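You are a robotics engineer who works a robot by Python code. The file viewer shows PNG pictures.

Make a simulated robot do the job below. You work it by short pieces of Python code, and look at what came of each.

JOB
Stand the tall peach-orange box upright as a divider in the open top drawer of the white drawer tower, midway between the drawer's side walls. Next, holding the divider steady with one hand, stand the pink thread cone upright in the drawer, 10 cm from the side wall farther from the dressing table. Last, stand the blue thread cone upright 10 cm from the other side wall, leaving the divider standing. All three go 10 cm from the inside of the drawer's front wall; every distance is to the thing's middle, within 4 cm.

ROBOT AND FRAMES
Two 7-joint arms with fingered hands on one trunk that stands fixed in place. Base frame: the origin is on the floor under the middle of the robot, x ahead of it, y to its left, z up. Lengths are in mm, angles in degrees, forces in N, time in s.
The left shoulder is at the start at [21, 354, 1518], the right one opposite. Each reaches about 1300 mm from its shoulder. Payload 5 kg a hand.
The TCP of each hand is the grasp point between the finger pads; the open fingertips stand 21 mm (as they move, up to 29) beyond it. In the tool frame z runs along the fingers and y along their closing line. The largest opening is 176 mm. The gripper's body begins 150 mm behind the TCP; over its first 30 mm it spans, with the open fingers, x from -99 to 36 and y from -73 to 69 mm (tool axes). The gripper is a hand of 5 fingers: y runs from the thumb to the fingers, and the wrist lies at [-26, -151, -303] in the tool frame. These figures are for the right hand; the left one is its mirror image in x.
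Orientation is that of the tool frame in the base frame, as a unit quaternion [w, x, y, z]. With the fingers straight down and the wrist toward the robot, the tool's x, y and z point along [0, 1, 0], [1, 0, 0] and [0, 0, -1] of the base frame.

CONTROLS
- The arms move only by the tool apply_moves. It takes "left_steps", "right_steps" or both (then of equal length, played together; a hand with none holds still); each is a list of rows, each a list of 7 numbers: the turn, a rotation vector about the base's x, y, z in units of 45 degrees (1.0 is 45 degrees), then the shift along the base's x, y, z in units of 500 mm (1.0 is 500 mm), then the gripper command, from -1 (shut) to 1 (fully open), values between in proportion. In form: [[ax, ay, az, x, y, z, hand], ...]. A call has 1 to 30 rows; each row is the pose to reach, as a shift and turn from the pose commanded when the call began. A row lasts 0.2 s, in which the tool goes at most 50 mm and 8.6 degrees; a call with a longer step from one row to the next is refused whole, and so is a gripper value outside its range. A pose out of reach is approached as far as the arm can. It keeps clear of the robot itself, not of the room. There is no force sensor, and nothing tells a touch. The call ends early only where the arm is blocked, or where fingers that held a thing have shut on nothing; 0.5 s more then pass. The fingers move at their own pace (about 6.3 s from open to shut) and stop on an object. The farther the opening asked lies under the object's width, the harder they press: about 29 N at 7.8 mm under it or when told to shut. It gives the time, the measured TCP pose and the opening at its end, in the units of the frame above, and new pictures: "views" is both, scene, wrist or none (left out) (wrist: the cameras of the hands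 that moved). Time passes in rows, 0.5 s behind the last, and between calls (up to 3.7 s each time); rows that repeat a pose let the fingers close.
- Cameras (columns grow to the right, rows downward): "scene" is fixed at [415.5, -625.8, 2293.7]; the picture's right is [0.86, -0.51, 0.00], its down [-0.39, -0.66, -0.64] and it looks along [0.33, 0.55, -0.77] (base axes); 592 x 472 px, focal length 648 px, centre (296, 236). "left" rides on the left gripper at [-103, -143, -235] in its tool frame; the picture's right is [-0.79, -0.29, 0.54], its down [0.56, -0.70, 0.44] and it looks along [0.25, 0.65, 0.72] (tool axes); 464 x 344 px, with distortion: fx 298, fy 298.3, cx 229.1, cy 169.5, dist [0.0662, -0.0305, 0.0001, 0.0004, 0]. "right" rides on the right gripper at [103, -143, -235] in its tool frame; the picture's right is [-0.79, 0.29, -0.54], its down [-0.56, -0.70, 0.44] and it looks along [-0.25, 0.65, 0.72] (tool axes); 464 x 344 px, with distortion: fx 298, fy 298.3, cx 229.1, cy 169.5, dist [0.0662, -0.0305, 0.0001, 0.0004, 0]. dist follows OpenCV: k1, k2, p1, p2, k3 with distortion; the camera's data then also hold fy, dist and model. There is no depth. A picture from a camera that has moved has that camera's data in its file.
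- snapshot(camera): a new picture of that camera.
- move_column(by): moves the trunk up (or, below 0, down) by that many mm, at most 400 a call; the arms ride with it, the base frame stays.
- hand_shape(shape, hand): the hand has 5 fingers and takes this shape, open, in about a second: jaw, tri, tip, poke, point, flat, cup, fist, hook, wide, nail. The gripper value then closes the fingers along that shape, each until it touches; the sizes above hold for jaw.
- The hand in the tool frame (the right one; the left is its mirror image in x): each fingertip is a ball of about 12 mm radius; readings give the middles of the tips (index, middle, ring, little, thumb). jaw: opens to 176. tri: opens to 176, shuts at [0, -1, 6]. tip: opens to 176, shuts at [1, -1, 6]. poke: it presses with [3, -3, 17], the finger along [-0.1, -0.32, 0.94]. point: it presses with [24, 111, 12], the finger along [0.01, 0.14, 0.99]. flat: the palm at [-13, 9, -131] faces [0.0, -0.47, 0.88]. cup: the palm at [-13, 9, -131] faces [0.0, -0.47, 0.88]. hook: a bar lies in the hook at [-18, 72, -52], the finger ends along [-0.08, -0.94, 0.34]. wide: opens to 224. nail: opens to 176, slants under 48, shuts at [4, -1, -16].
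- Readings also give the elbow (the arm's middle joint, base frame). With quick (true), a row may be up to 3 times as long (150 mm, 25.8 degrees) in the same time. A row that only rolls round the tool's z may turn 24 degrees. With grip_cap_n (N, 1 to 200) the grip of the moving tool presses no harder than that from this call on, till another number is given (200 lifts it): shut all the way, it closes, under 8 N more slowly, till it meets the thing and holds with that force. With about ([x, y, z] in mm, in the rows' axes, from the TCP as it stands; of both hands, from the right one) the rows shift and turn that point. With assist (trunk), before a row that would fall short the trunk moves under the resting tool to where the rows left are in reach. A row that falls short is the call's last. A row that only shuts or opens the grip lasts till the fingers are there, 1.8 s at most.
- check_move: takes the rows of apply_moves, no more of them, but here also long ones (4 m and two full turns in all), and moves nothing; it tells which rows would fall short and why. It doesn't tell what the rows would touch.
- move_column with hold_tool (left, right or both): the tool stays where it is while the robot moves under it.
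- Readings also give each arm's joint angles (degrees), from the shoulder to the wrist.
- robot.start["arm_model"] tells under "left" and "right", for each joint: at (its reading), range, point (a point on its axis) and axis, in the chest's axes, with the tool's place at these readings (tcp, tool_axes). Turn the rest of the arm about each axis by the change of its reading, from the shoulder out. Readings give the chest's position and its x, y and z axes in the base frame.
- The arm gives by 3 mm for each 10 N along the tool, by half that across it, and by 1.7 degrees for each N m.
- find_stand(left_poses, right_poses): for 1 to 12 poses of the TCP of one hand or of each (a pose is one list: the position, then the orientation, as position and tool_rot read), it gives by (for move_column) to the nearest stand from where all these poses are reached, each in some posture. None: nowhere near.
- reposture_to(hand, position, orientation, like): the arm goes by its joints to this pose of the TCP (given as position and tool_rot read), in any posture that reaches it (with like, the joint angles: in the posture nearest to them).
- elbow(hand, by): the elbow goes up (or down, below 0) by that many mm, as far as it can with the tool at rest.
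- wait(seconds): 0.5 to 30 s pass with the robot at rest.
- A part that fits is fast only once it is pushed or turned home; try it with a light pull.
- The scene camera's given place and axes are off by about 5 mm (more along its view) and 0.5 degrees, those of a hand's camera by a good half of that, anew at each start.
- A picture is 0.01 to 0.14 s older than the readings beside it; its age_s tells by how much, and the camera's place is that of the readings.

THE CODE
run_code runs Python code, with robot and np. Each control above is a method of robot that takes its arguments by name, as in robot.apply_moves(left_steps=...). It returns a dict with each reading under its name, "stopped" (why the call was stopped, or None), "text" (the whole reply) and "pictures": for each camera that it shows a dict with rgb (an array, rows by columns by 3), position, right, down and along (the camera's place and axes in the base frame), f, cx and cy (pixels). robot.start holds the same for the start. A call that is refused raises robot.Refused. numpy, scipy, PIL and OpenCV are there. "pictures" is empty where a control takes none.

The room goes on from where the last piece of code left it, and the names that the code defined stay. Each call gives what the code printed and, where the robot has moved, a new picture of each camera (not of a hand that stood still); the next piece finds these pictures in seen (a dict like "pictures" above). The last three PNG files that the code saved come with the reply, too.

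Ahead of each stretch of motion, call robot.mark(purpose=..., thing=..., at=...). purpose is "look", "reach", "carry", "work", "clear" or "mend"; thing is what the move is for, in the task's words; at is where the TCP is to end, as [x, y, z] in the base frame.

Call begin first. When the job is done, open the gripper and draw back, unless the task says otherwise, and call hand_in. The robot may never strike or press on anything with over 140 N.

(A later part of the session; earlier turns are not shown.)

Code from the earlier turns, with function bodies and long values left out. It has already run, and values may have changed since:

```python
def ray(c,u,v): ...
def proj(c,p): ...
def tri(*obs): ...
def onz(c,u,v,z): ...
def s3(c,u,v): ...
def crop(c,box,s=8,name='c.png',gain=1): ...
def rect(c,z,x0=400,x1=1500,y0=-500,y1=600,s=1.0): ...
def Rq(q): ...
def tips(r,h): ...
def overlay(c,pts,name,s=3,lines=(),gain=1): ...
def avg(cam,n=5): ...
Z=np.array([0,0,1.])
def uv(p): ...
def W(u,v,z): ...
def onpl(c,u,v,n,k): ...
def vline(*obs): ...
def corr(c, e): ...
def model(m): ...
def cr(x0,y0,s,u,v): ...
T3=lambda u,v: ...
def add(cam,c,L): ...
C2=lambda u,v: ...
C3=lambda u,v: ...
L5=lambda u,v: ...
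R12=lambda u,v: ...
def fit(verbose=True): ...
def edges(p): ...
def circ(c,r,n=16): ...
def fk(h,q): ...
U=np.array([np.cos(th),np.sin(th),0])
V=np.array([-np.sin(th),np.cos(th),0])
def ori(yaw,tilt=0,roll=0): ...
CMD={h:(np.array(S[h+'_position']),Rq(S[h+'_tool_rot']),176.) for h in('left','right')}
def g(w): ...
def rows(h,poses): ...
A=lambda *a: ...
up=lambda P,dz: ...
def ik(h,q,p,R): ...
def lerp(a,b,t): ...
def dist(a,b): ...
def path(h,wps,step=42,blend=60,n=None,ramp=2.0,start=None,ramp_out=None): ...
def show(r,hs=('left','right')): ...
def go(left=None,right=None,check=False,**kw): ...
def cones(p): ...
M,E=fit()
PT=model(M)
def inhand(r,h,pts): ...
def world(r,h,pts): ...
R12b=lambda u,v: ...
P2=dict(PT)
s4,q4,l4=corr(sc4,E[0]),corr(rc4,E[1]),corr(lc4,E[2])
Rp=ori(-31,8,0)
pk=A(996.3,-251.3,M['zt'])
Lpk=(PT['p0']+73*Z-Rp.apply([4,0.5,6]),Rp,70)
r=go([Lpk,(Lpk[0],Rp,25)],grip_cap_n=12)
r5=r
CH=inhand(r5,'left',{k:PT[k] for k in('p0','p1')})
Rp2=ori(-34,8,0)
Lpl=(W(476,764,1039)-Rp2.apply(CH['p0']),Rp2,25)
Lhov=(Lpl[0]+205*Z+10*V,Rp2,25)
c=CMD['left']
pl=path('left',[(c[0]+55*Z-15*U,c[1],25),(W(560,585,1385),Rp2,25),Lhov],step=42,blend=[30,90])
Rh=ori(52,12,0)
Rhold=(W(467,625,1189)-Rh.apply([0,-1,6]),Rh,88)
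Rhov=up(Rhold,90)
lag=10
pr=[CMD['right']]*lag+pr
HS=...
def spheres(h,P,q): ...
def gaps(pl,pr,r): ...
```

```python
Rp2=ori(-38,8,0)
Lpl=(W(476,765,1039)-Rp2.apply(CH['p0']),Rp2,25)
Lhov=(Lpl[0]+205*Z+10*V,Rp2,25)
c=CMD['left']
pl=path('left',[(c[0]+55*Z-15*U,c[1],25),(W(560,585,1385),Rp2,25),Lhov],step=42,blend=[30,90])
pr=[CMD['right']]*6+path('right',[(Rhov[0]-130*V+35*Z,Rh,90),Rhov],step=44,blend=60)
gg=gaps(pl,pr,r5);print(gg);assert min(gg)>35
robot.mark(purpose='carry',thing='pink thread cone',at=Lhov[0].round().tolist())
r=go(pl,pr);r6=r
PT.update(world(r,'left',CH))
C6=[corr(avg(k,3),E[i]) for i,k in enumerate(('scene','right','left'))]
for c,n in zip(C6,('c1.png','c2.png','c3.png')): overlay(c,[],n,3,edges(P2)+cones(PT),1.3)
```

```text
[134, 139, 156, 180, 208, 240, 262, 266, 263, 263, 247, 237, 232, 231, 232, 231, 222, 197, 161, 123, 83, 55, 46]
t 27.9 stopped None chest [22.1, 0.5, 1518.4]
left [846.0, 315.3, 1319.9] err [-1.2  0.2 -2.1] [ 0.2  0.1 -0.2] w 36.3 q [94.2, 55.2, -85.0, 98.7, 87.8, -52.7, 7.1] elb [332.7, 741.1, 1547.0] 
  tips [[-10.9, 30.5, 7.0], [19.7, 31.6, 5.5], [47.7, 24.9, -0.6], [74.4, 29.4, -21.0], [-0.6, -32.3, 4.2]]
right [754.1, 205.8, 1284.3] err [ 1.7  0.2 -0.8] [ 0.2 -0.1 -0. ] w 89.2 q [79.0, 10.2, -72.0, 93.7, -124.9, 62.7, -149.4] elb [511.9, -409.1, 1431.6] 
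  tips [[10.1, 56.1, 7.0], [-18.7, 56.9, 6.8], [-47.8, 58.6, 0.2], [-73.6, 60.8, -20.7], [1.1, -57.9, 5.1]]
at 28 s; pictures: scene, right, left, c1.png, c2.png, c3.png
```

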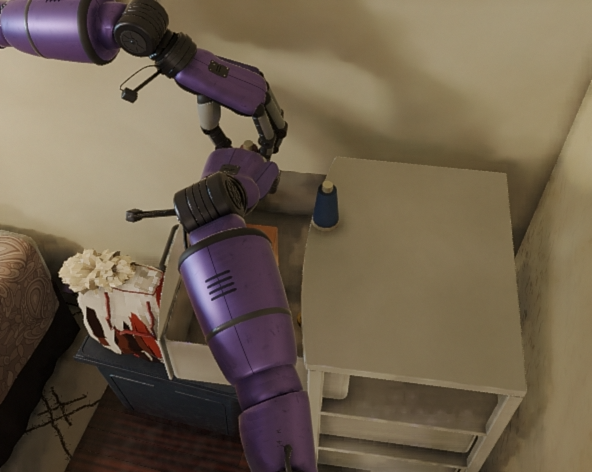

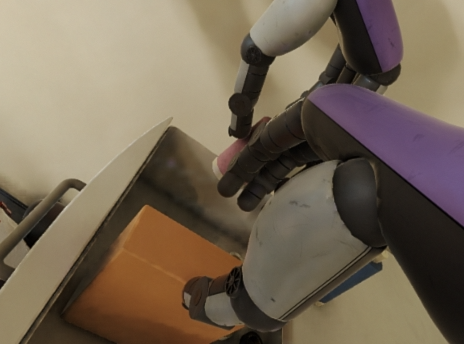

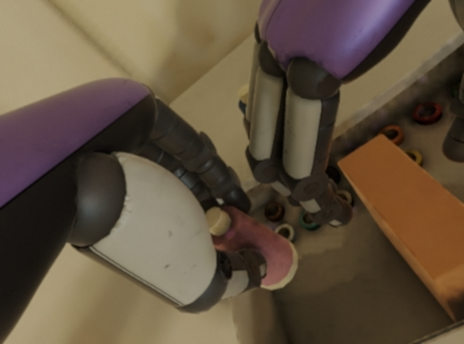

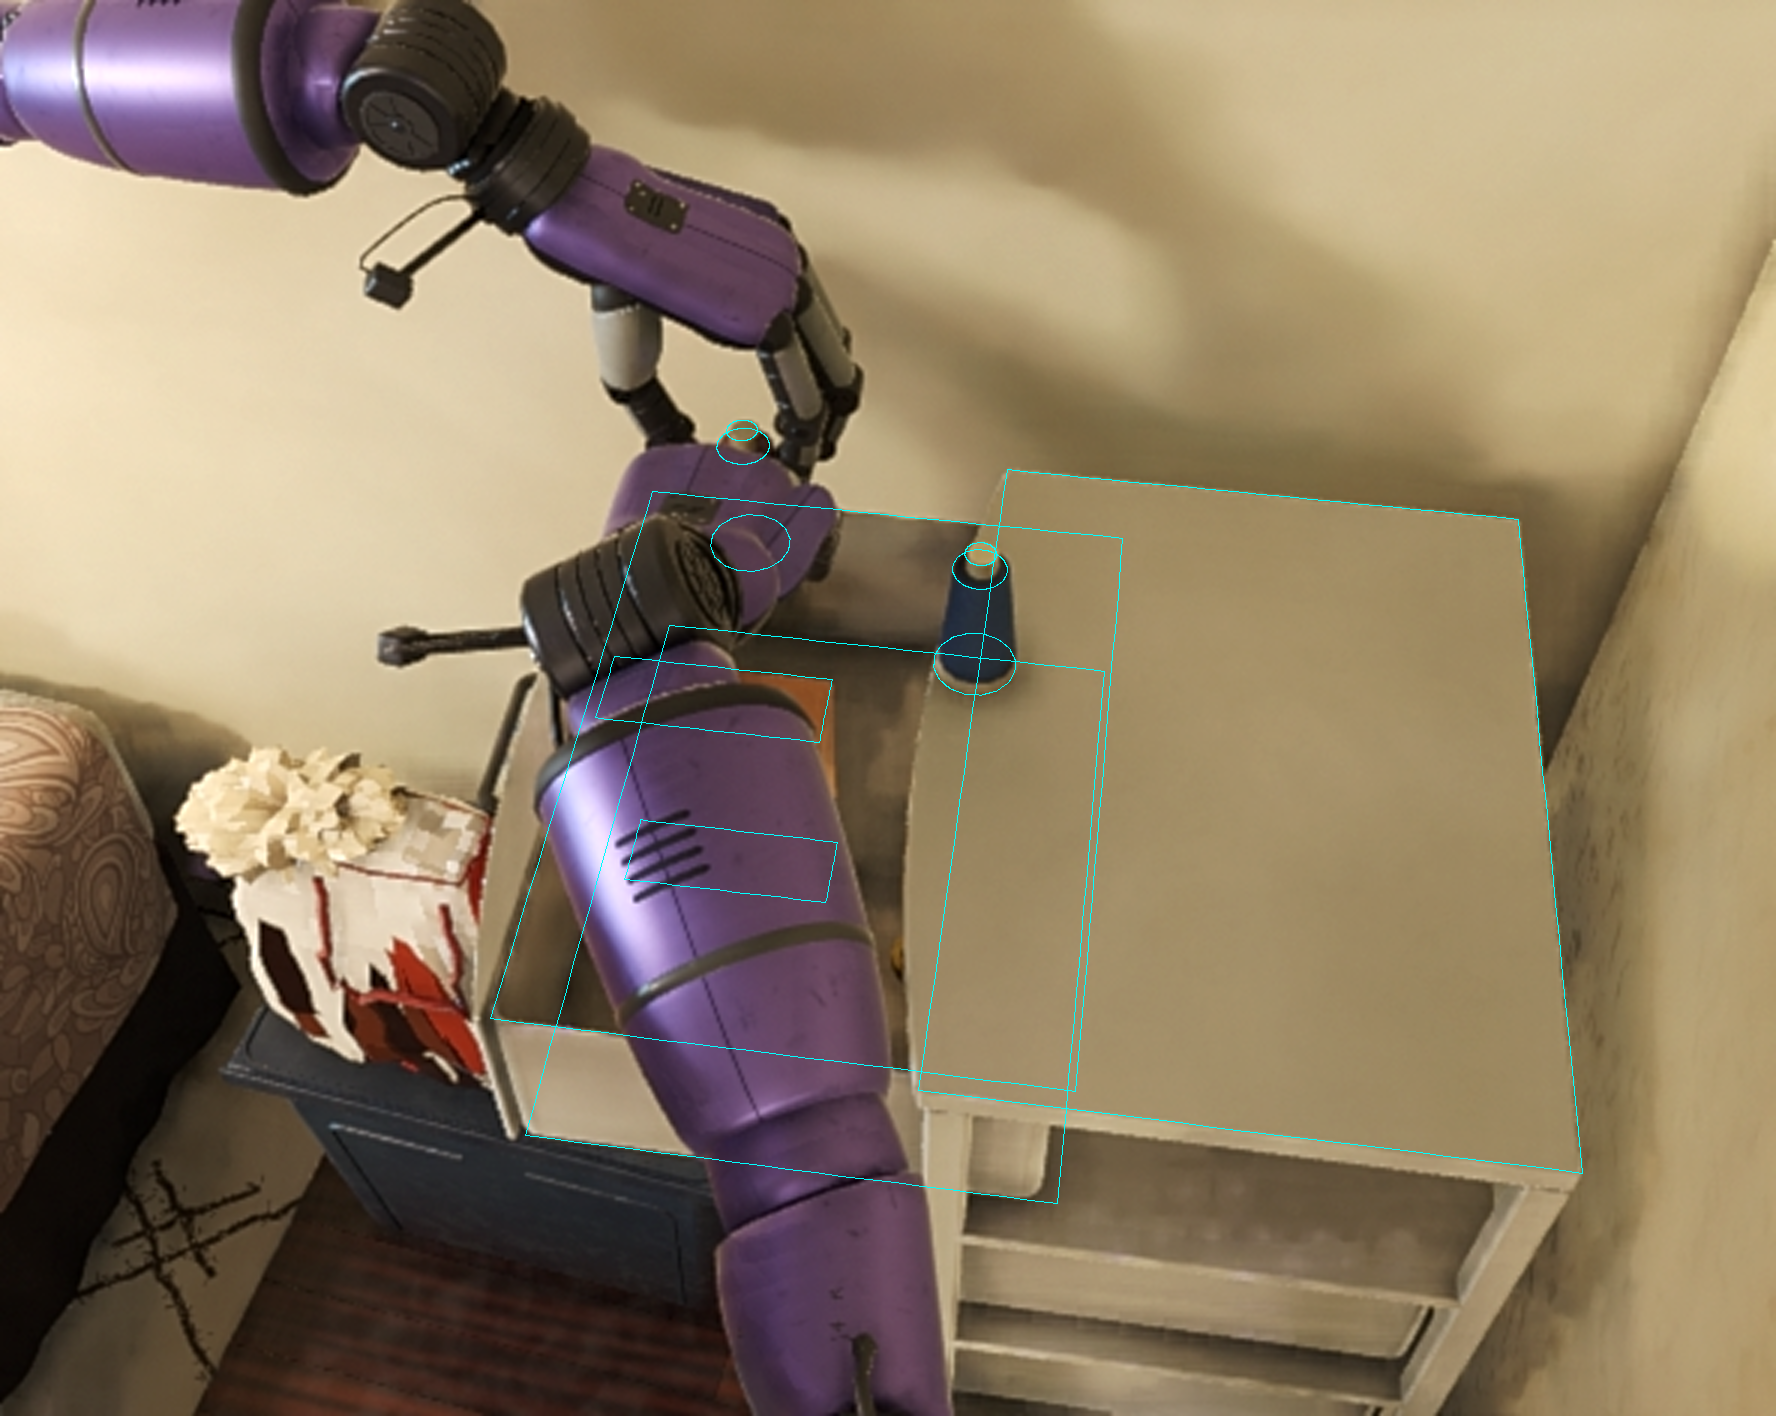

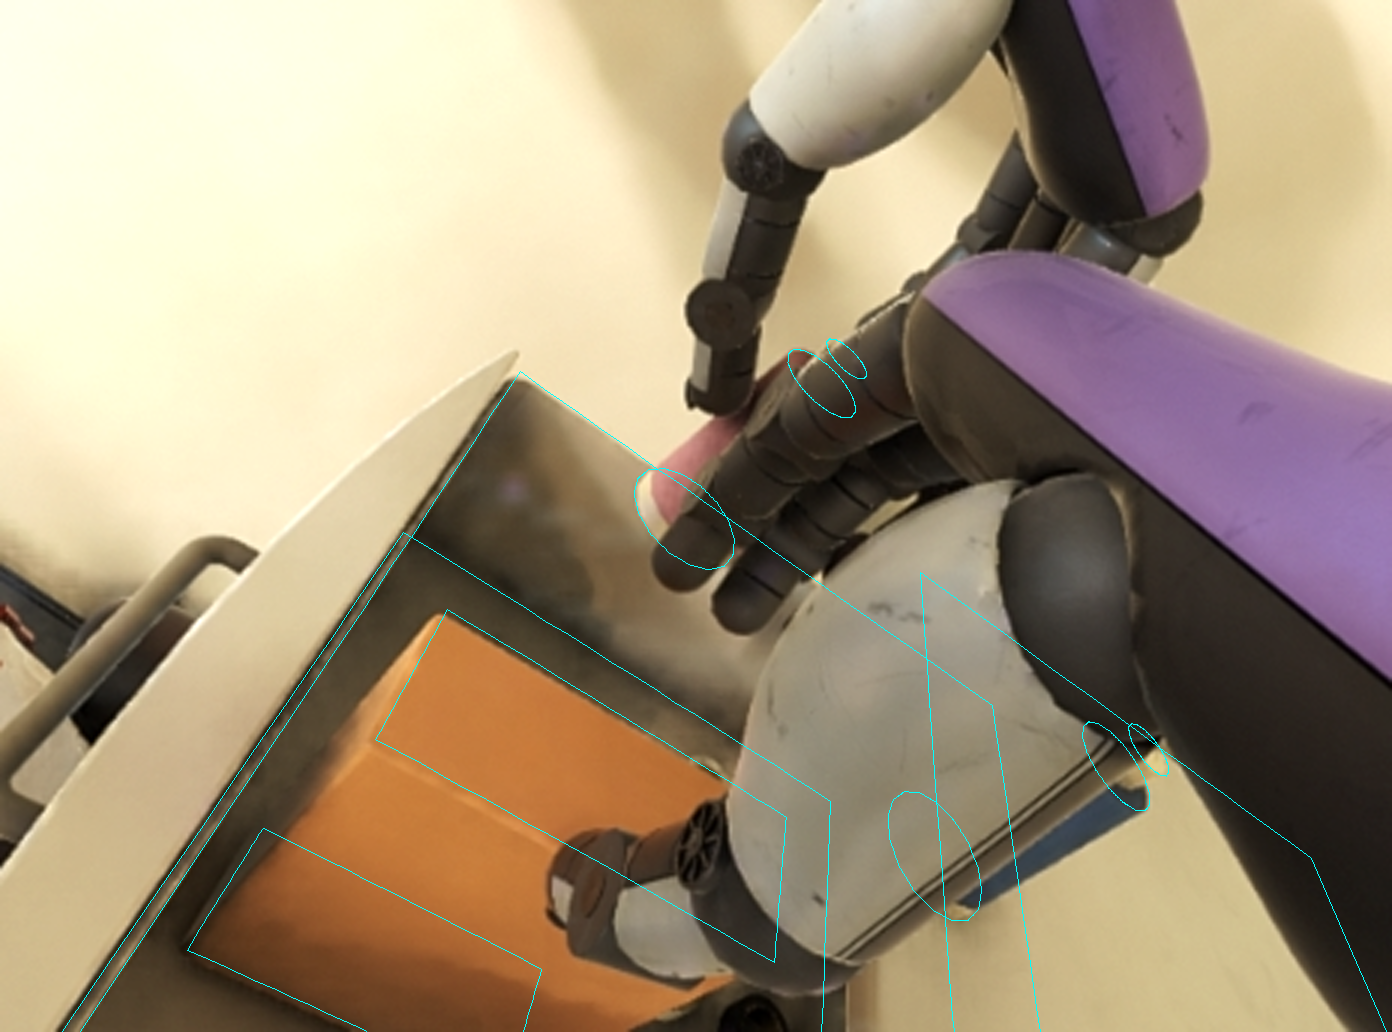

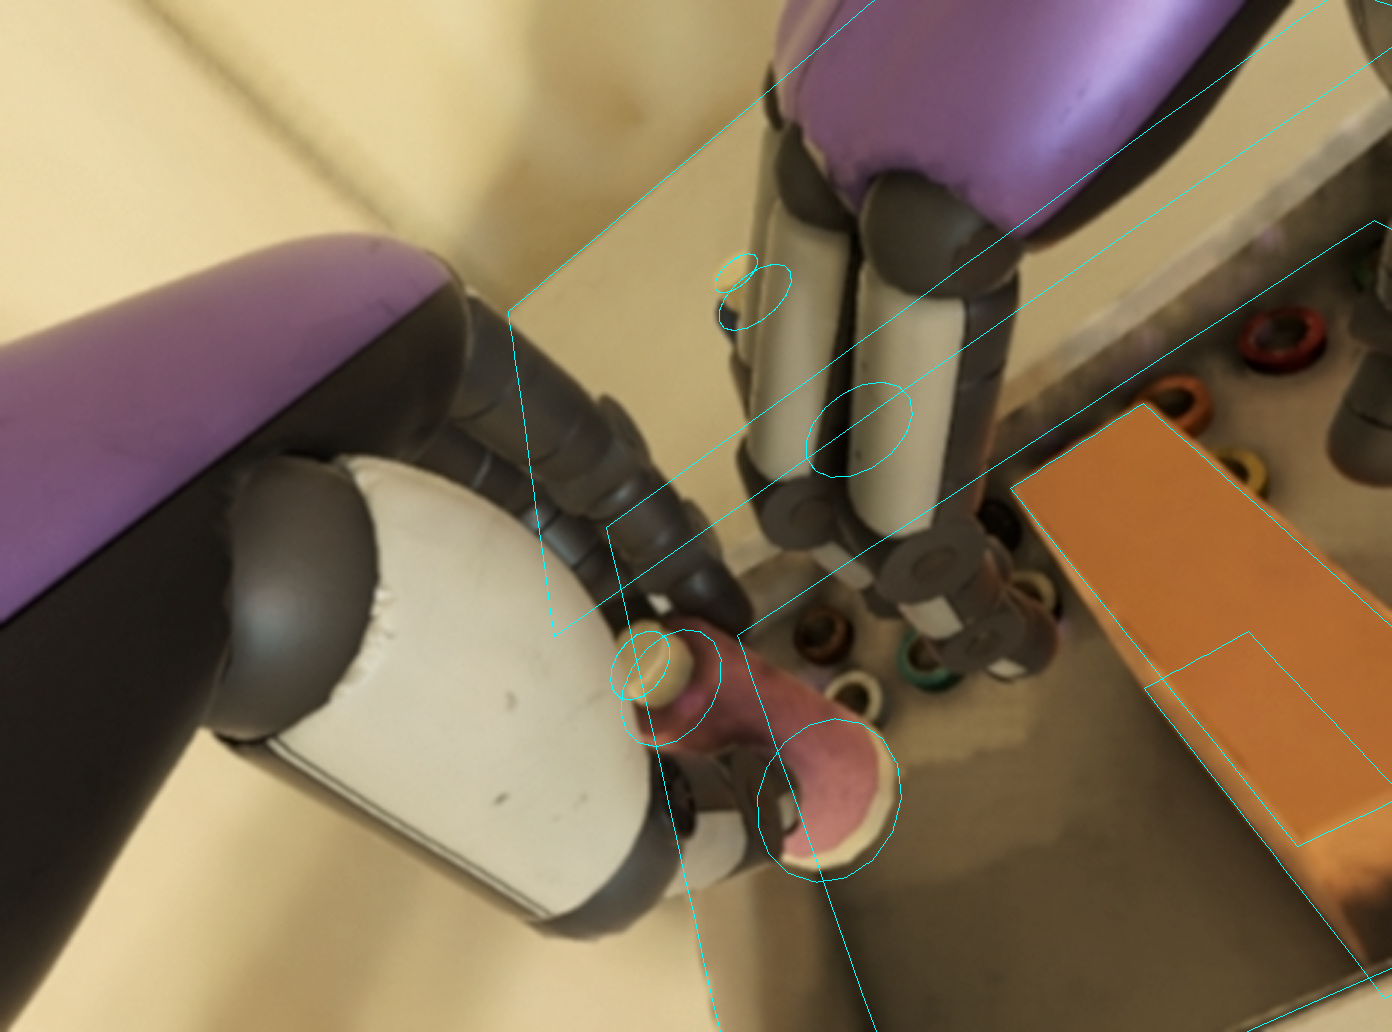

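```python
s6,q6,l6=C6
for n,c,u,v in [('FL',q6,443,612),('FR',q6,378,738),('L',q6,720,768),('R',q6,540,828),('BL',l6,1012,488),('BR',l6,1146,402),('R',l6,1385,610),('FL',l6,1297,846),('BL',s4,834,681),('FL',s4,610,661),('FR',s4,594,720),('BR',s4,820,743)]:
    print(n,uv(onz(c,*T3(u,v),1236)))
print(uv(tri((q6,*T3(443,612)),(l6,*T3(1297,846)),(s4,*T3(610,661)))[0]))
crop(q6,(100,185,260,300),8,'c1.png',1.6)
crop(l6,(320,120,464,330),6,'c2.png',1.6)
```

```text
FL [ 395.6  652.  1236. ]
FR [ 397.   597.1 1236. ]
L [ 520.4  657.4 1236. ]
R [ 456.4  596.9 1236. ]
BL [ 553.9  654.3 1236. ]
BR [ 554.   596.1 1236. ]
R [ 440.8  595.3 1236. ]
FL [ 396.3  655.4 1236. ]
BL [ 557.3  652.4 1236. ]
FL [ 395.2  648.9 1236. ]
FR [ 396.5  593.9 1236. ]
BR [ 556.3  595.2 1236. ]
[ 395.7  654.  1232.7]
at 28 s; pictures: c1.png, c2.png
```

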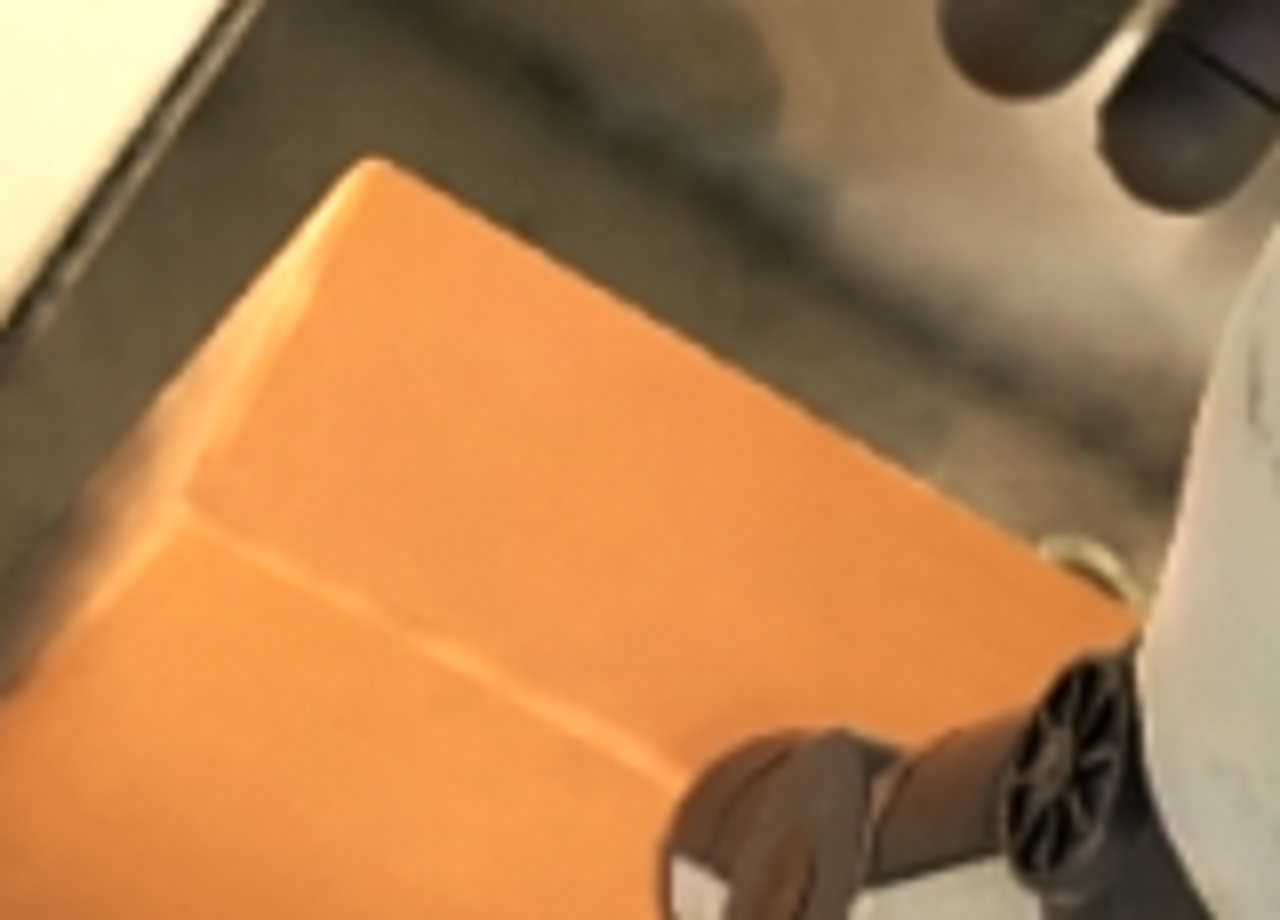

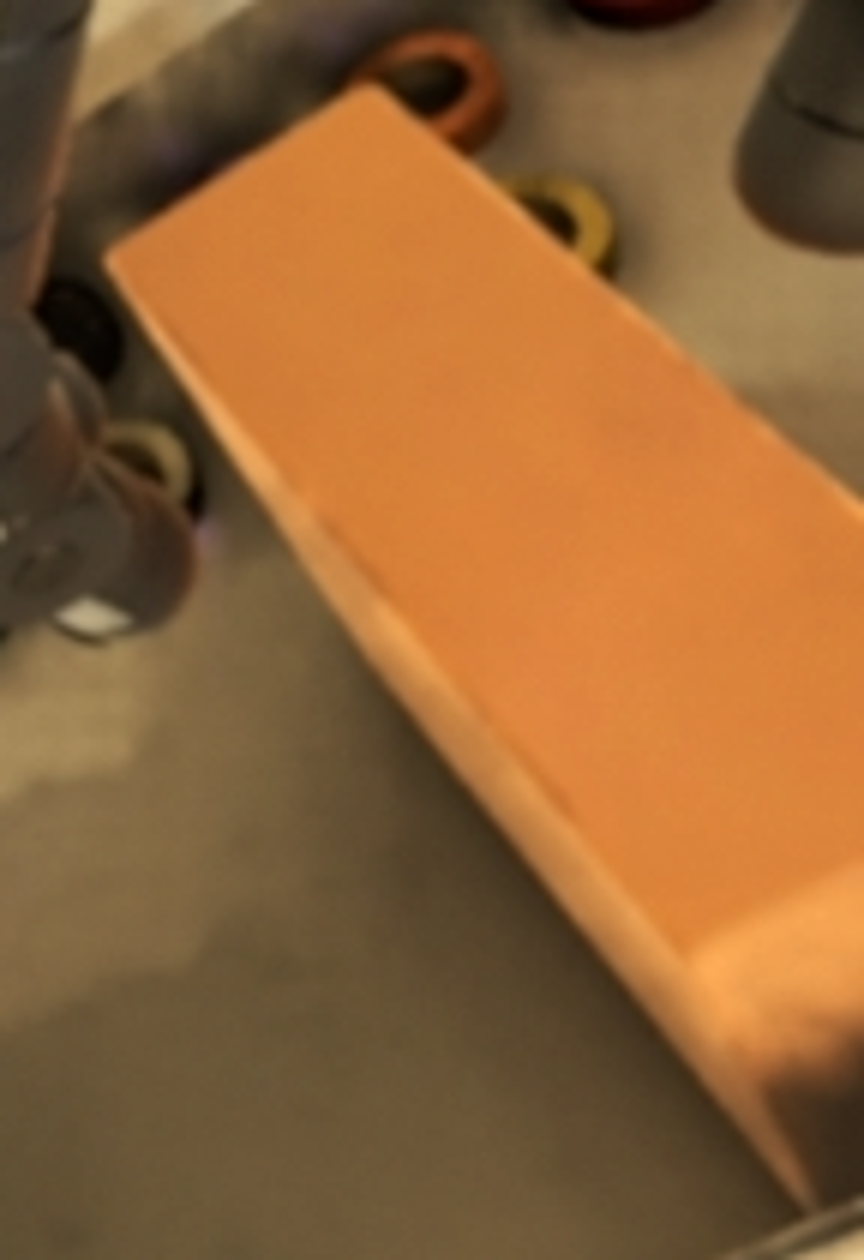

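```python
robot.mark(purpose='reach',thing='divider (tall peach-orange box)',at=Rhold[0].round().tolist())
Rhold=(Rhold[0],Rhold[1],86)
r=go(None,path('right',[Rhold],step=30)+[(Rhold[0],Rh,45)],grip_cap_n=10);r7=r
C7=[corr(avg(k,2),E[i]) for i,k in enumerate(('scene','right','left'))]
for c,n in zip(C7[1:],('c2.png','c3.png')): overlay(c,[],n,3,edges(P2)+cones(PT),1.3)
print([uv(t) for t in tips(r,'right')])
```

```text
t 30.6 stopped None chest [22.1, 0.7, 1518.2]
right [752.3, 206.3, 1194.9] err [-0.1  0.7 -0.2] [ 0.2 -0.1 -0. ] w 56.5 q [73.1, 10.9, -75.1, 93.6, -130.7, 58.2, -149.0] elb [497.9, -416.3, 1382.9] 
  tips [[10.6, 39.4, 6.5], [-18.8, 39.5, 6.0], [-47.9, 39.3, 0.0], [-74.8, 42.5, -22.4], [0.3, -44.3, 4.5]]
[array([ 456. ,  665.1, 1196.9]), array([ 485.4,  665.1, 1197.4]), array([ 514.5,  663.6, 1203.2]), array([ 541.4,  661.9, 1225.7]), array([ 466.1,  582.9, 1181.1])]
at 31 s; pictures: scene, right, c2.png, c3.png
```

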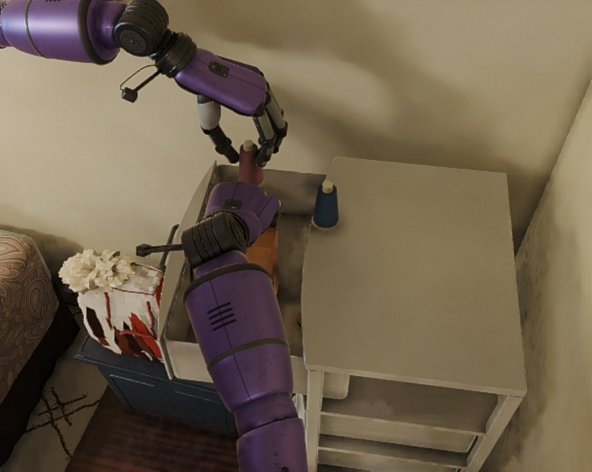

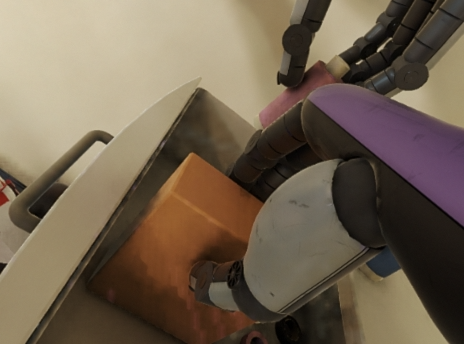

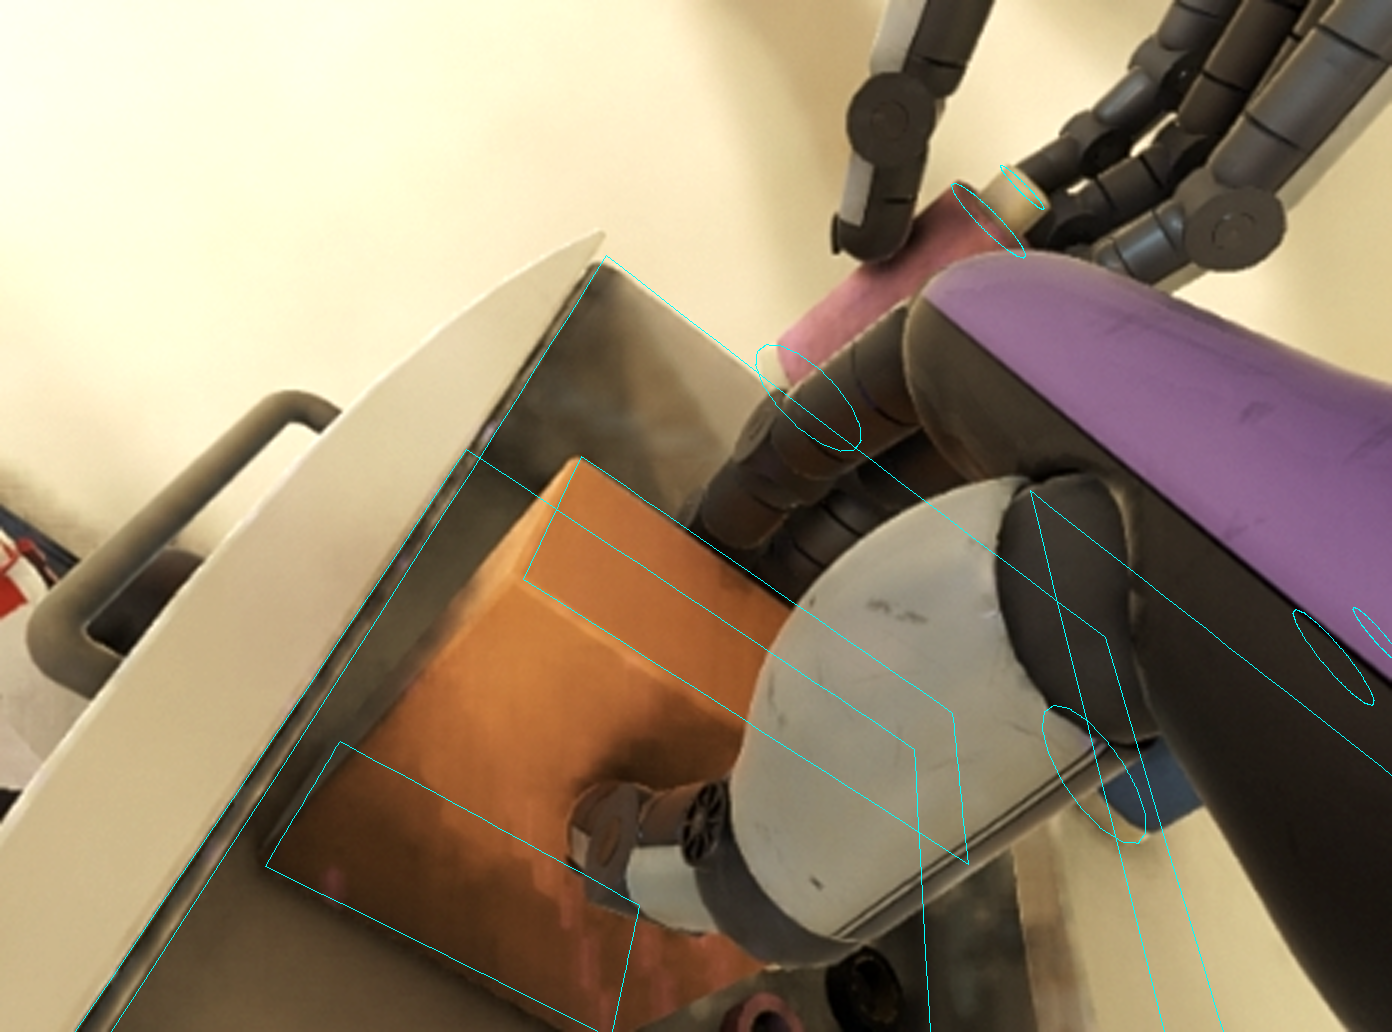

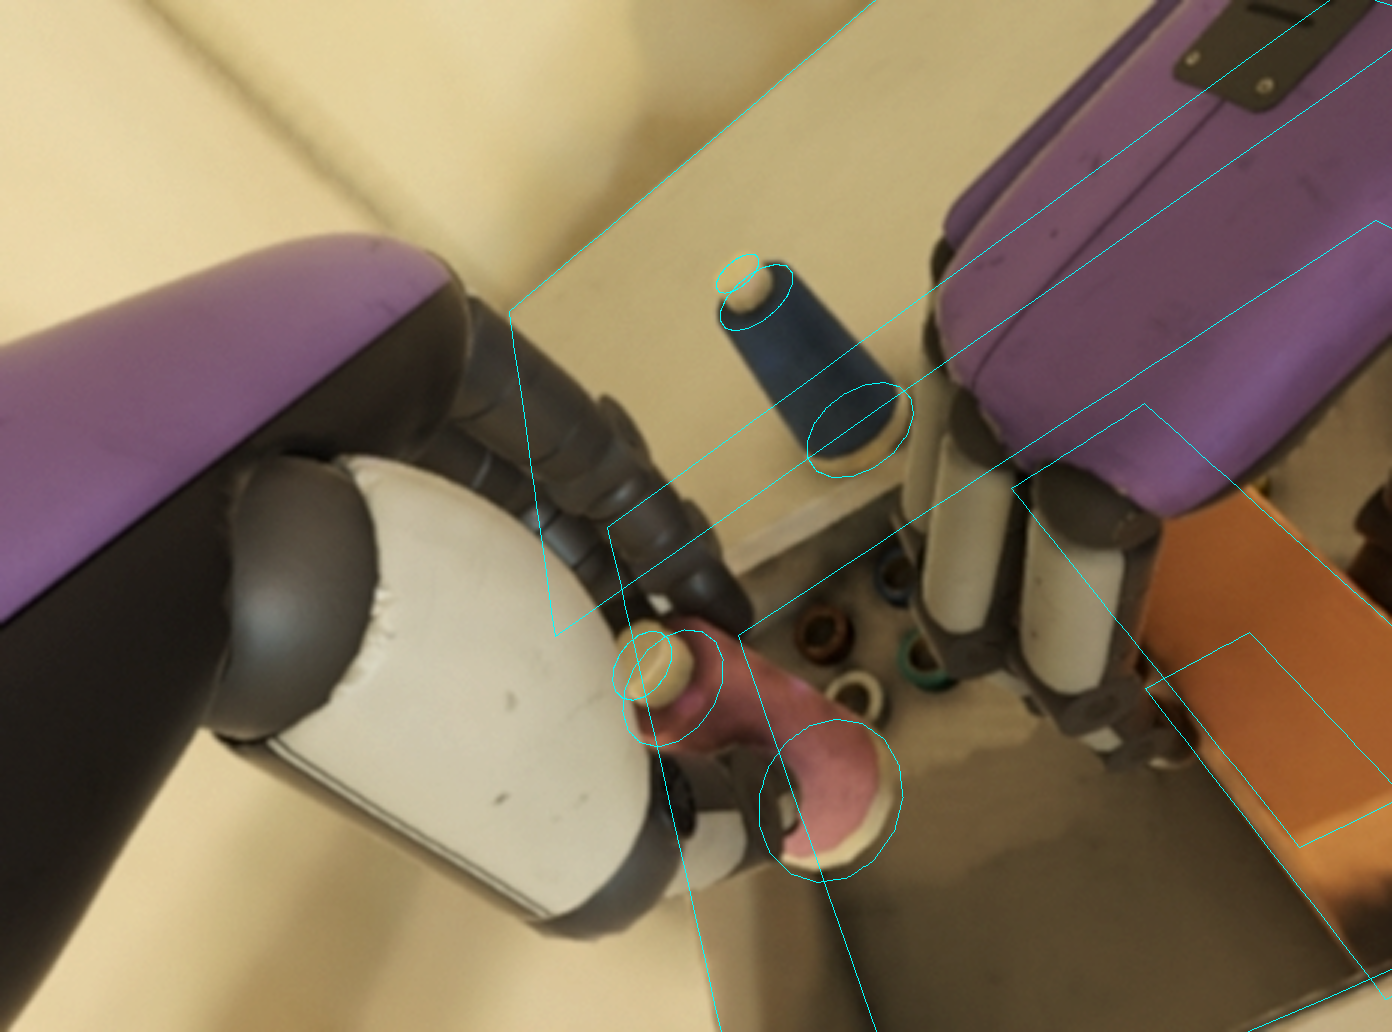

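```python
Lpl=(Lpl[0]-0.5*Z,Rp2,25)
robot.mark(purpose='carry',thing='pink thread cone',at=Lpl[0].round().tolist())
r=go(path('left',[up(Lpl,70),Lpl],step=34,blend=30,ramp_out=4));r8=r
PT.update(world(r,'left',CH));print(uv(PT['p0']),uv(PT['p1']),[uv(t) for t in tips(r,'left')]);show(r,['right'])
C8=[corr(avg(k,3),E[i]) for i,k in enumerate(('scene','right','left'))]
for c,n in zip(C8,('c1.png','c2.png','c3.png')): overlay(c,[],n,3,edges(P2)+cones(PT),1.5)
```

```text
t 32.7 stopped None chest [22.0, -1.2, 1517.8]
left [841.5, 306.9, 1115.8] err [ 0.4 -0.3 -0.7] [-0.   0.2 -0.2] w 36.0 q [81.5, 54.6, -91.3, 98.8, 75.5, -37.5, 10.7] elb [335.4, 741.5, 1468.5] 
  tips [[-10.9, 30.5, 7.0], [19.7, 31.6, 5.5], [47.7, 24.9, -0.6], [74.4, 29.4, -21.0], [-0.6, -32.3, 4.2]]
[ 476.3  764.9 1037.8] [ 476.1  765.1 1150.8] [array([ 506.1,  748.4, 1113.1]), array([ 507.1,  779. , 1114.6]), array([ 499.8,  807. , 1119.7]), array([ 501.5,  833.7, 1140.5]), array([ 443.6,  758.9, 1107.2])]
t 32.7 stopped None chest [22.0, -1.2, 1517.8]
right [752.3, 206.6, 1194.9] err [-0.1  1.  -0.2] [ 0.2 -0.1 -0. ] w 55.4 q [73.1, 10.9, -75.1, 93.6, -130.7, 58.2, -148.9] elb [497.9, -416.3, 1382.9] 
  tips [[10.6, 39.4, 6.5], [-19.0, 39.0, 6.6], [-48.1, 39.1, 1.6], [-74.8, 42.5, -22.4], [-0.3, -44.4, 4.3]]
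at 33 s; pictures: scene, left, c1.png, c2.png, c3.png
```

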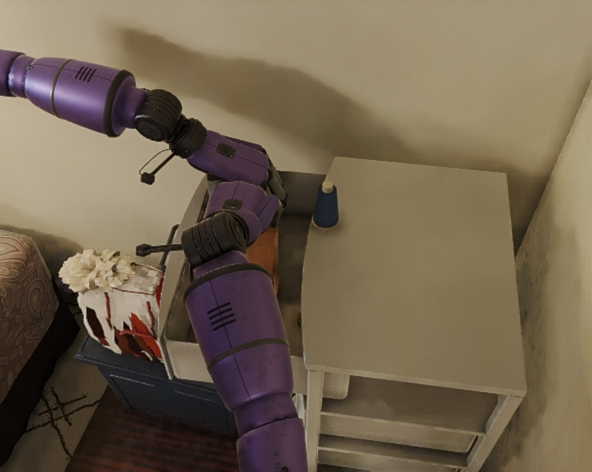

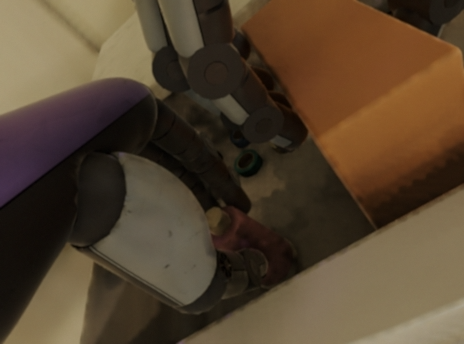

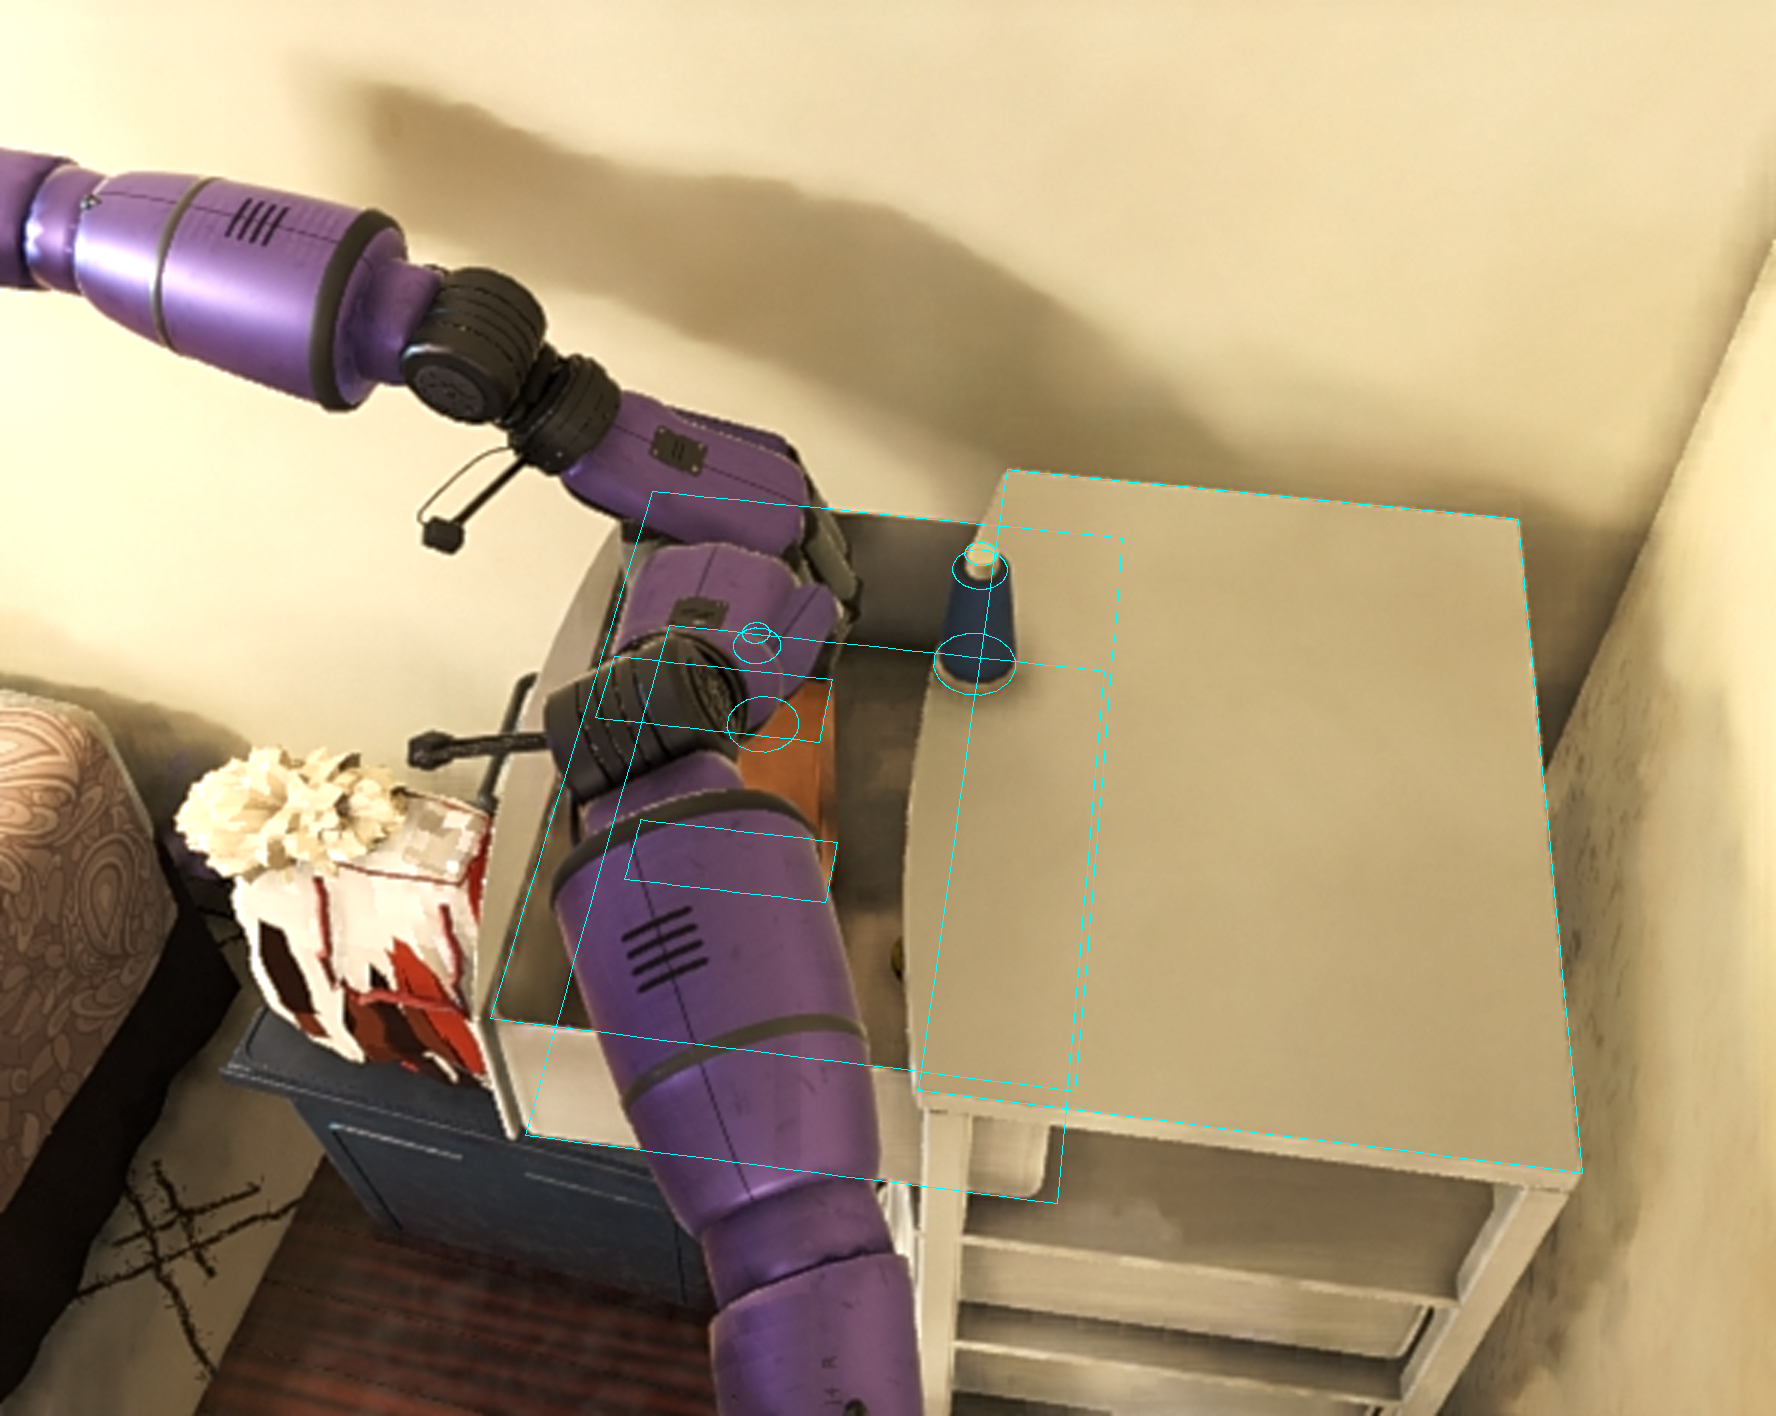

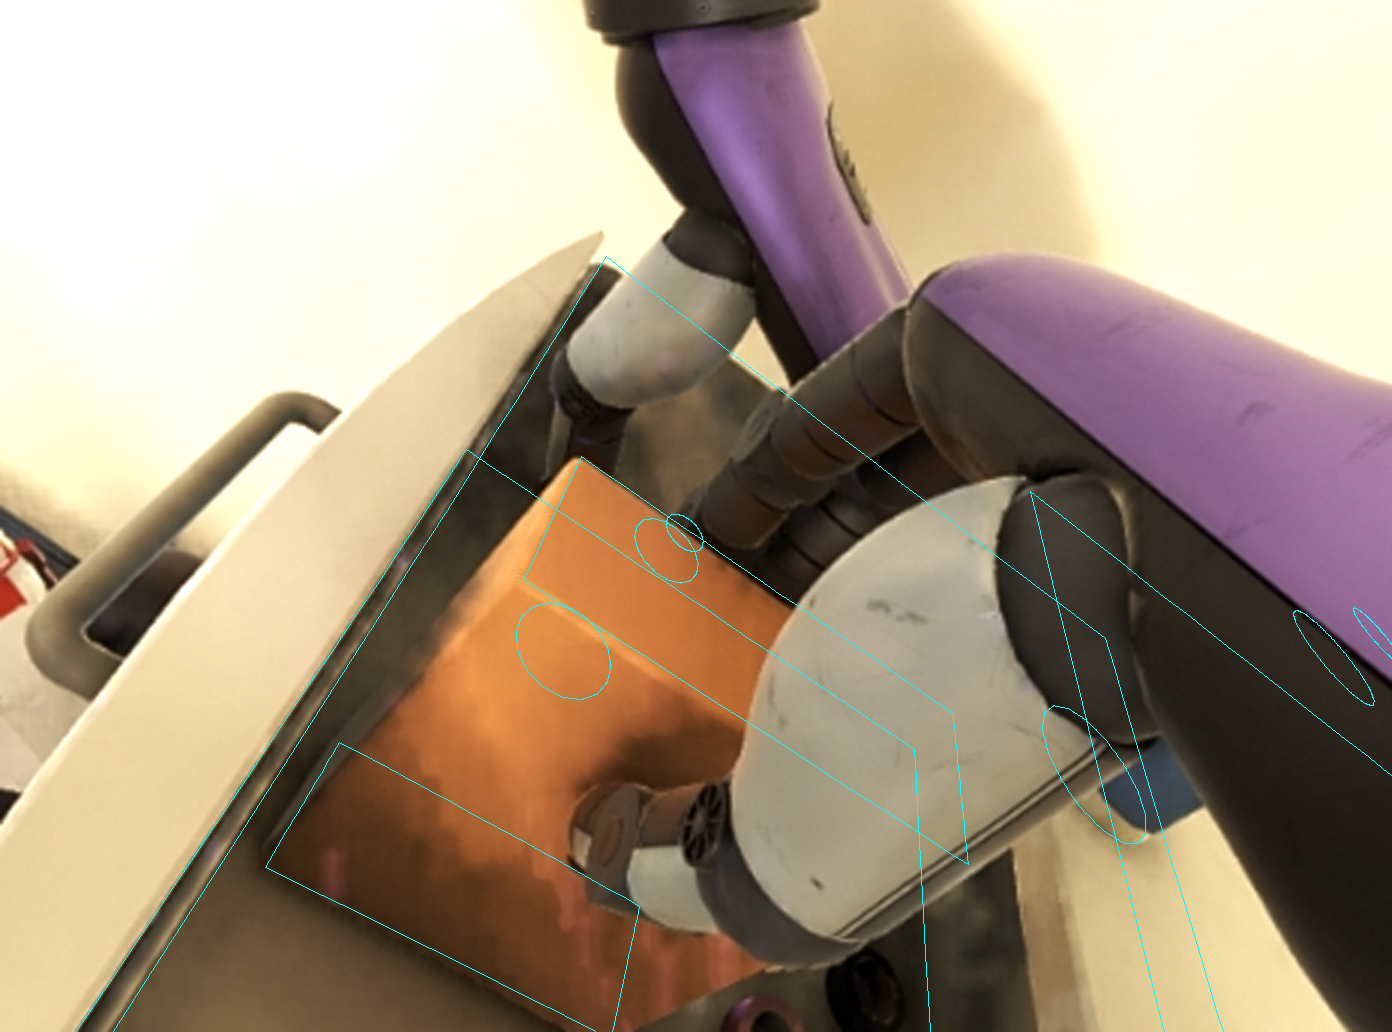

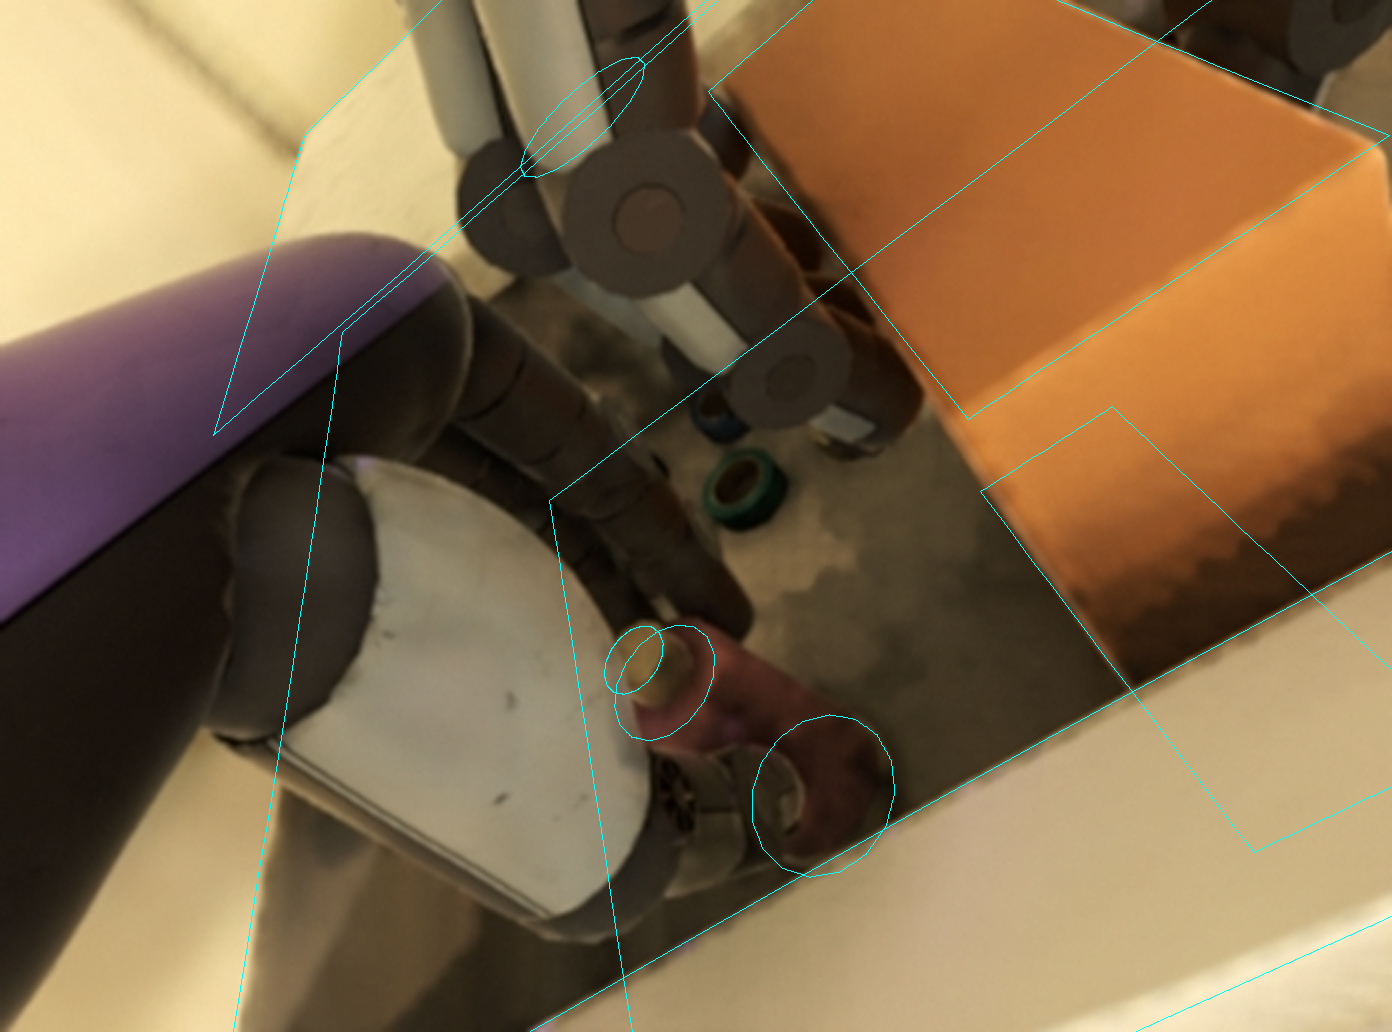

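```python
c=CMD['left'];d=(c[0]-1.5*Z,c[1],25);o=(d[0],c[1],64)
Lend=(W(320,750,1370),ori(-32,8,0),110)
robot.mark(purpose='clear',thing='pink thread cone',at=Lend[0].round().tolist())
r=go([d,o]+path('left',[(c[0]+175*Z+4*V,c[1],64),Lend],step=38,blend=55,start=o));show(r,['right'])
C9=[corr(avg(k,3),E[i]) for i,k in enumerate(('scene','right','left'))]
for c,n in zip(C9[::2],('c1.png','c3.png')): overlay(c,[],n,3,edges(P2)+cones(PT),1.5)
```

```text
t 36.8 stopped None chest [22.8, 0.7, 1522.6]
left [712.6, 393.2, 1368.9] err [-0.9 -1.6 -1.1] [-0.3 -0.4  0.2] w 109.3 q [96.9, 72.5, -81.4, 118.0, 86.1, -57.9, 17.0] elb [202.6, 820.6, 1553.5] 
  tips [[-11.0, 66.7, 6.9], [18.8, 66.5, 7.6], [48.2, 68.1, -0.2], [74.9, 71.6, -21.7], [0.8, -69.1, 5.0]]
t 36.8 stopped None chest [22.8, 0.7, 1522.6]
right [752.4, 206.6, 1194.7] err [ 0.   1.  -0.4] [ 0.2 -0.1 -0. ] w 55.7 q [72.8, 10.9, -75.4, 93.5, -130.9, 57.8, -149.0] elb [499.6, -412.1, 1385.5] 
  tips [[10.1, 38.1, 7.3], [-18.9, 37.0, 6.6], [-47.7, 38.7, 0.6], [-73.9, 41.6, -21.7], [-1.9, -43.3, 4.3]]
at 37 s; pictures: scene, left, c1.png, c3.png
```

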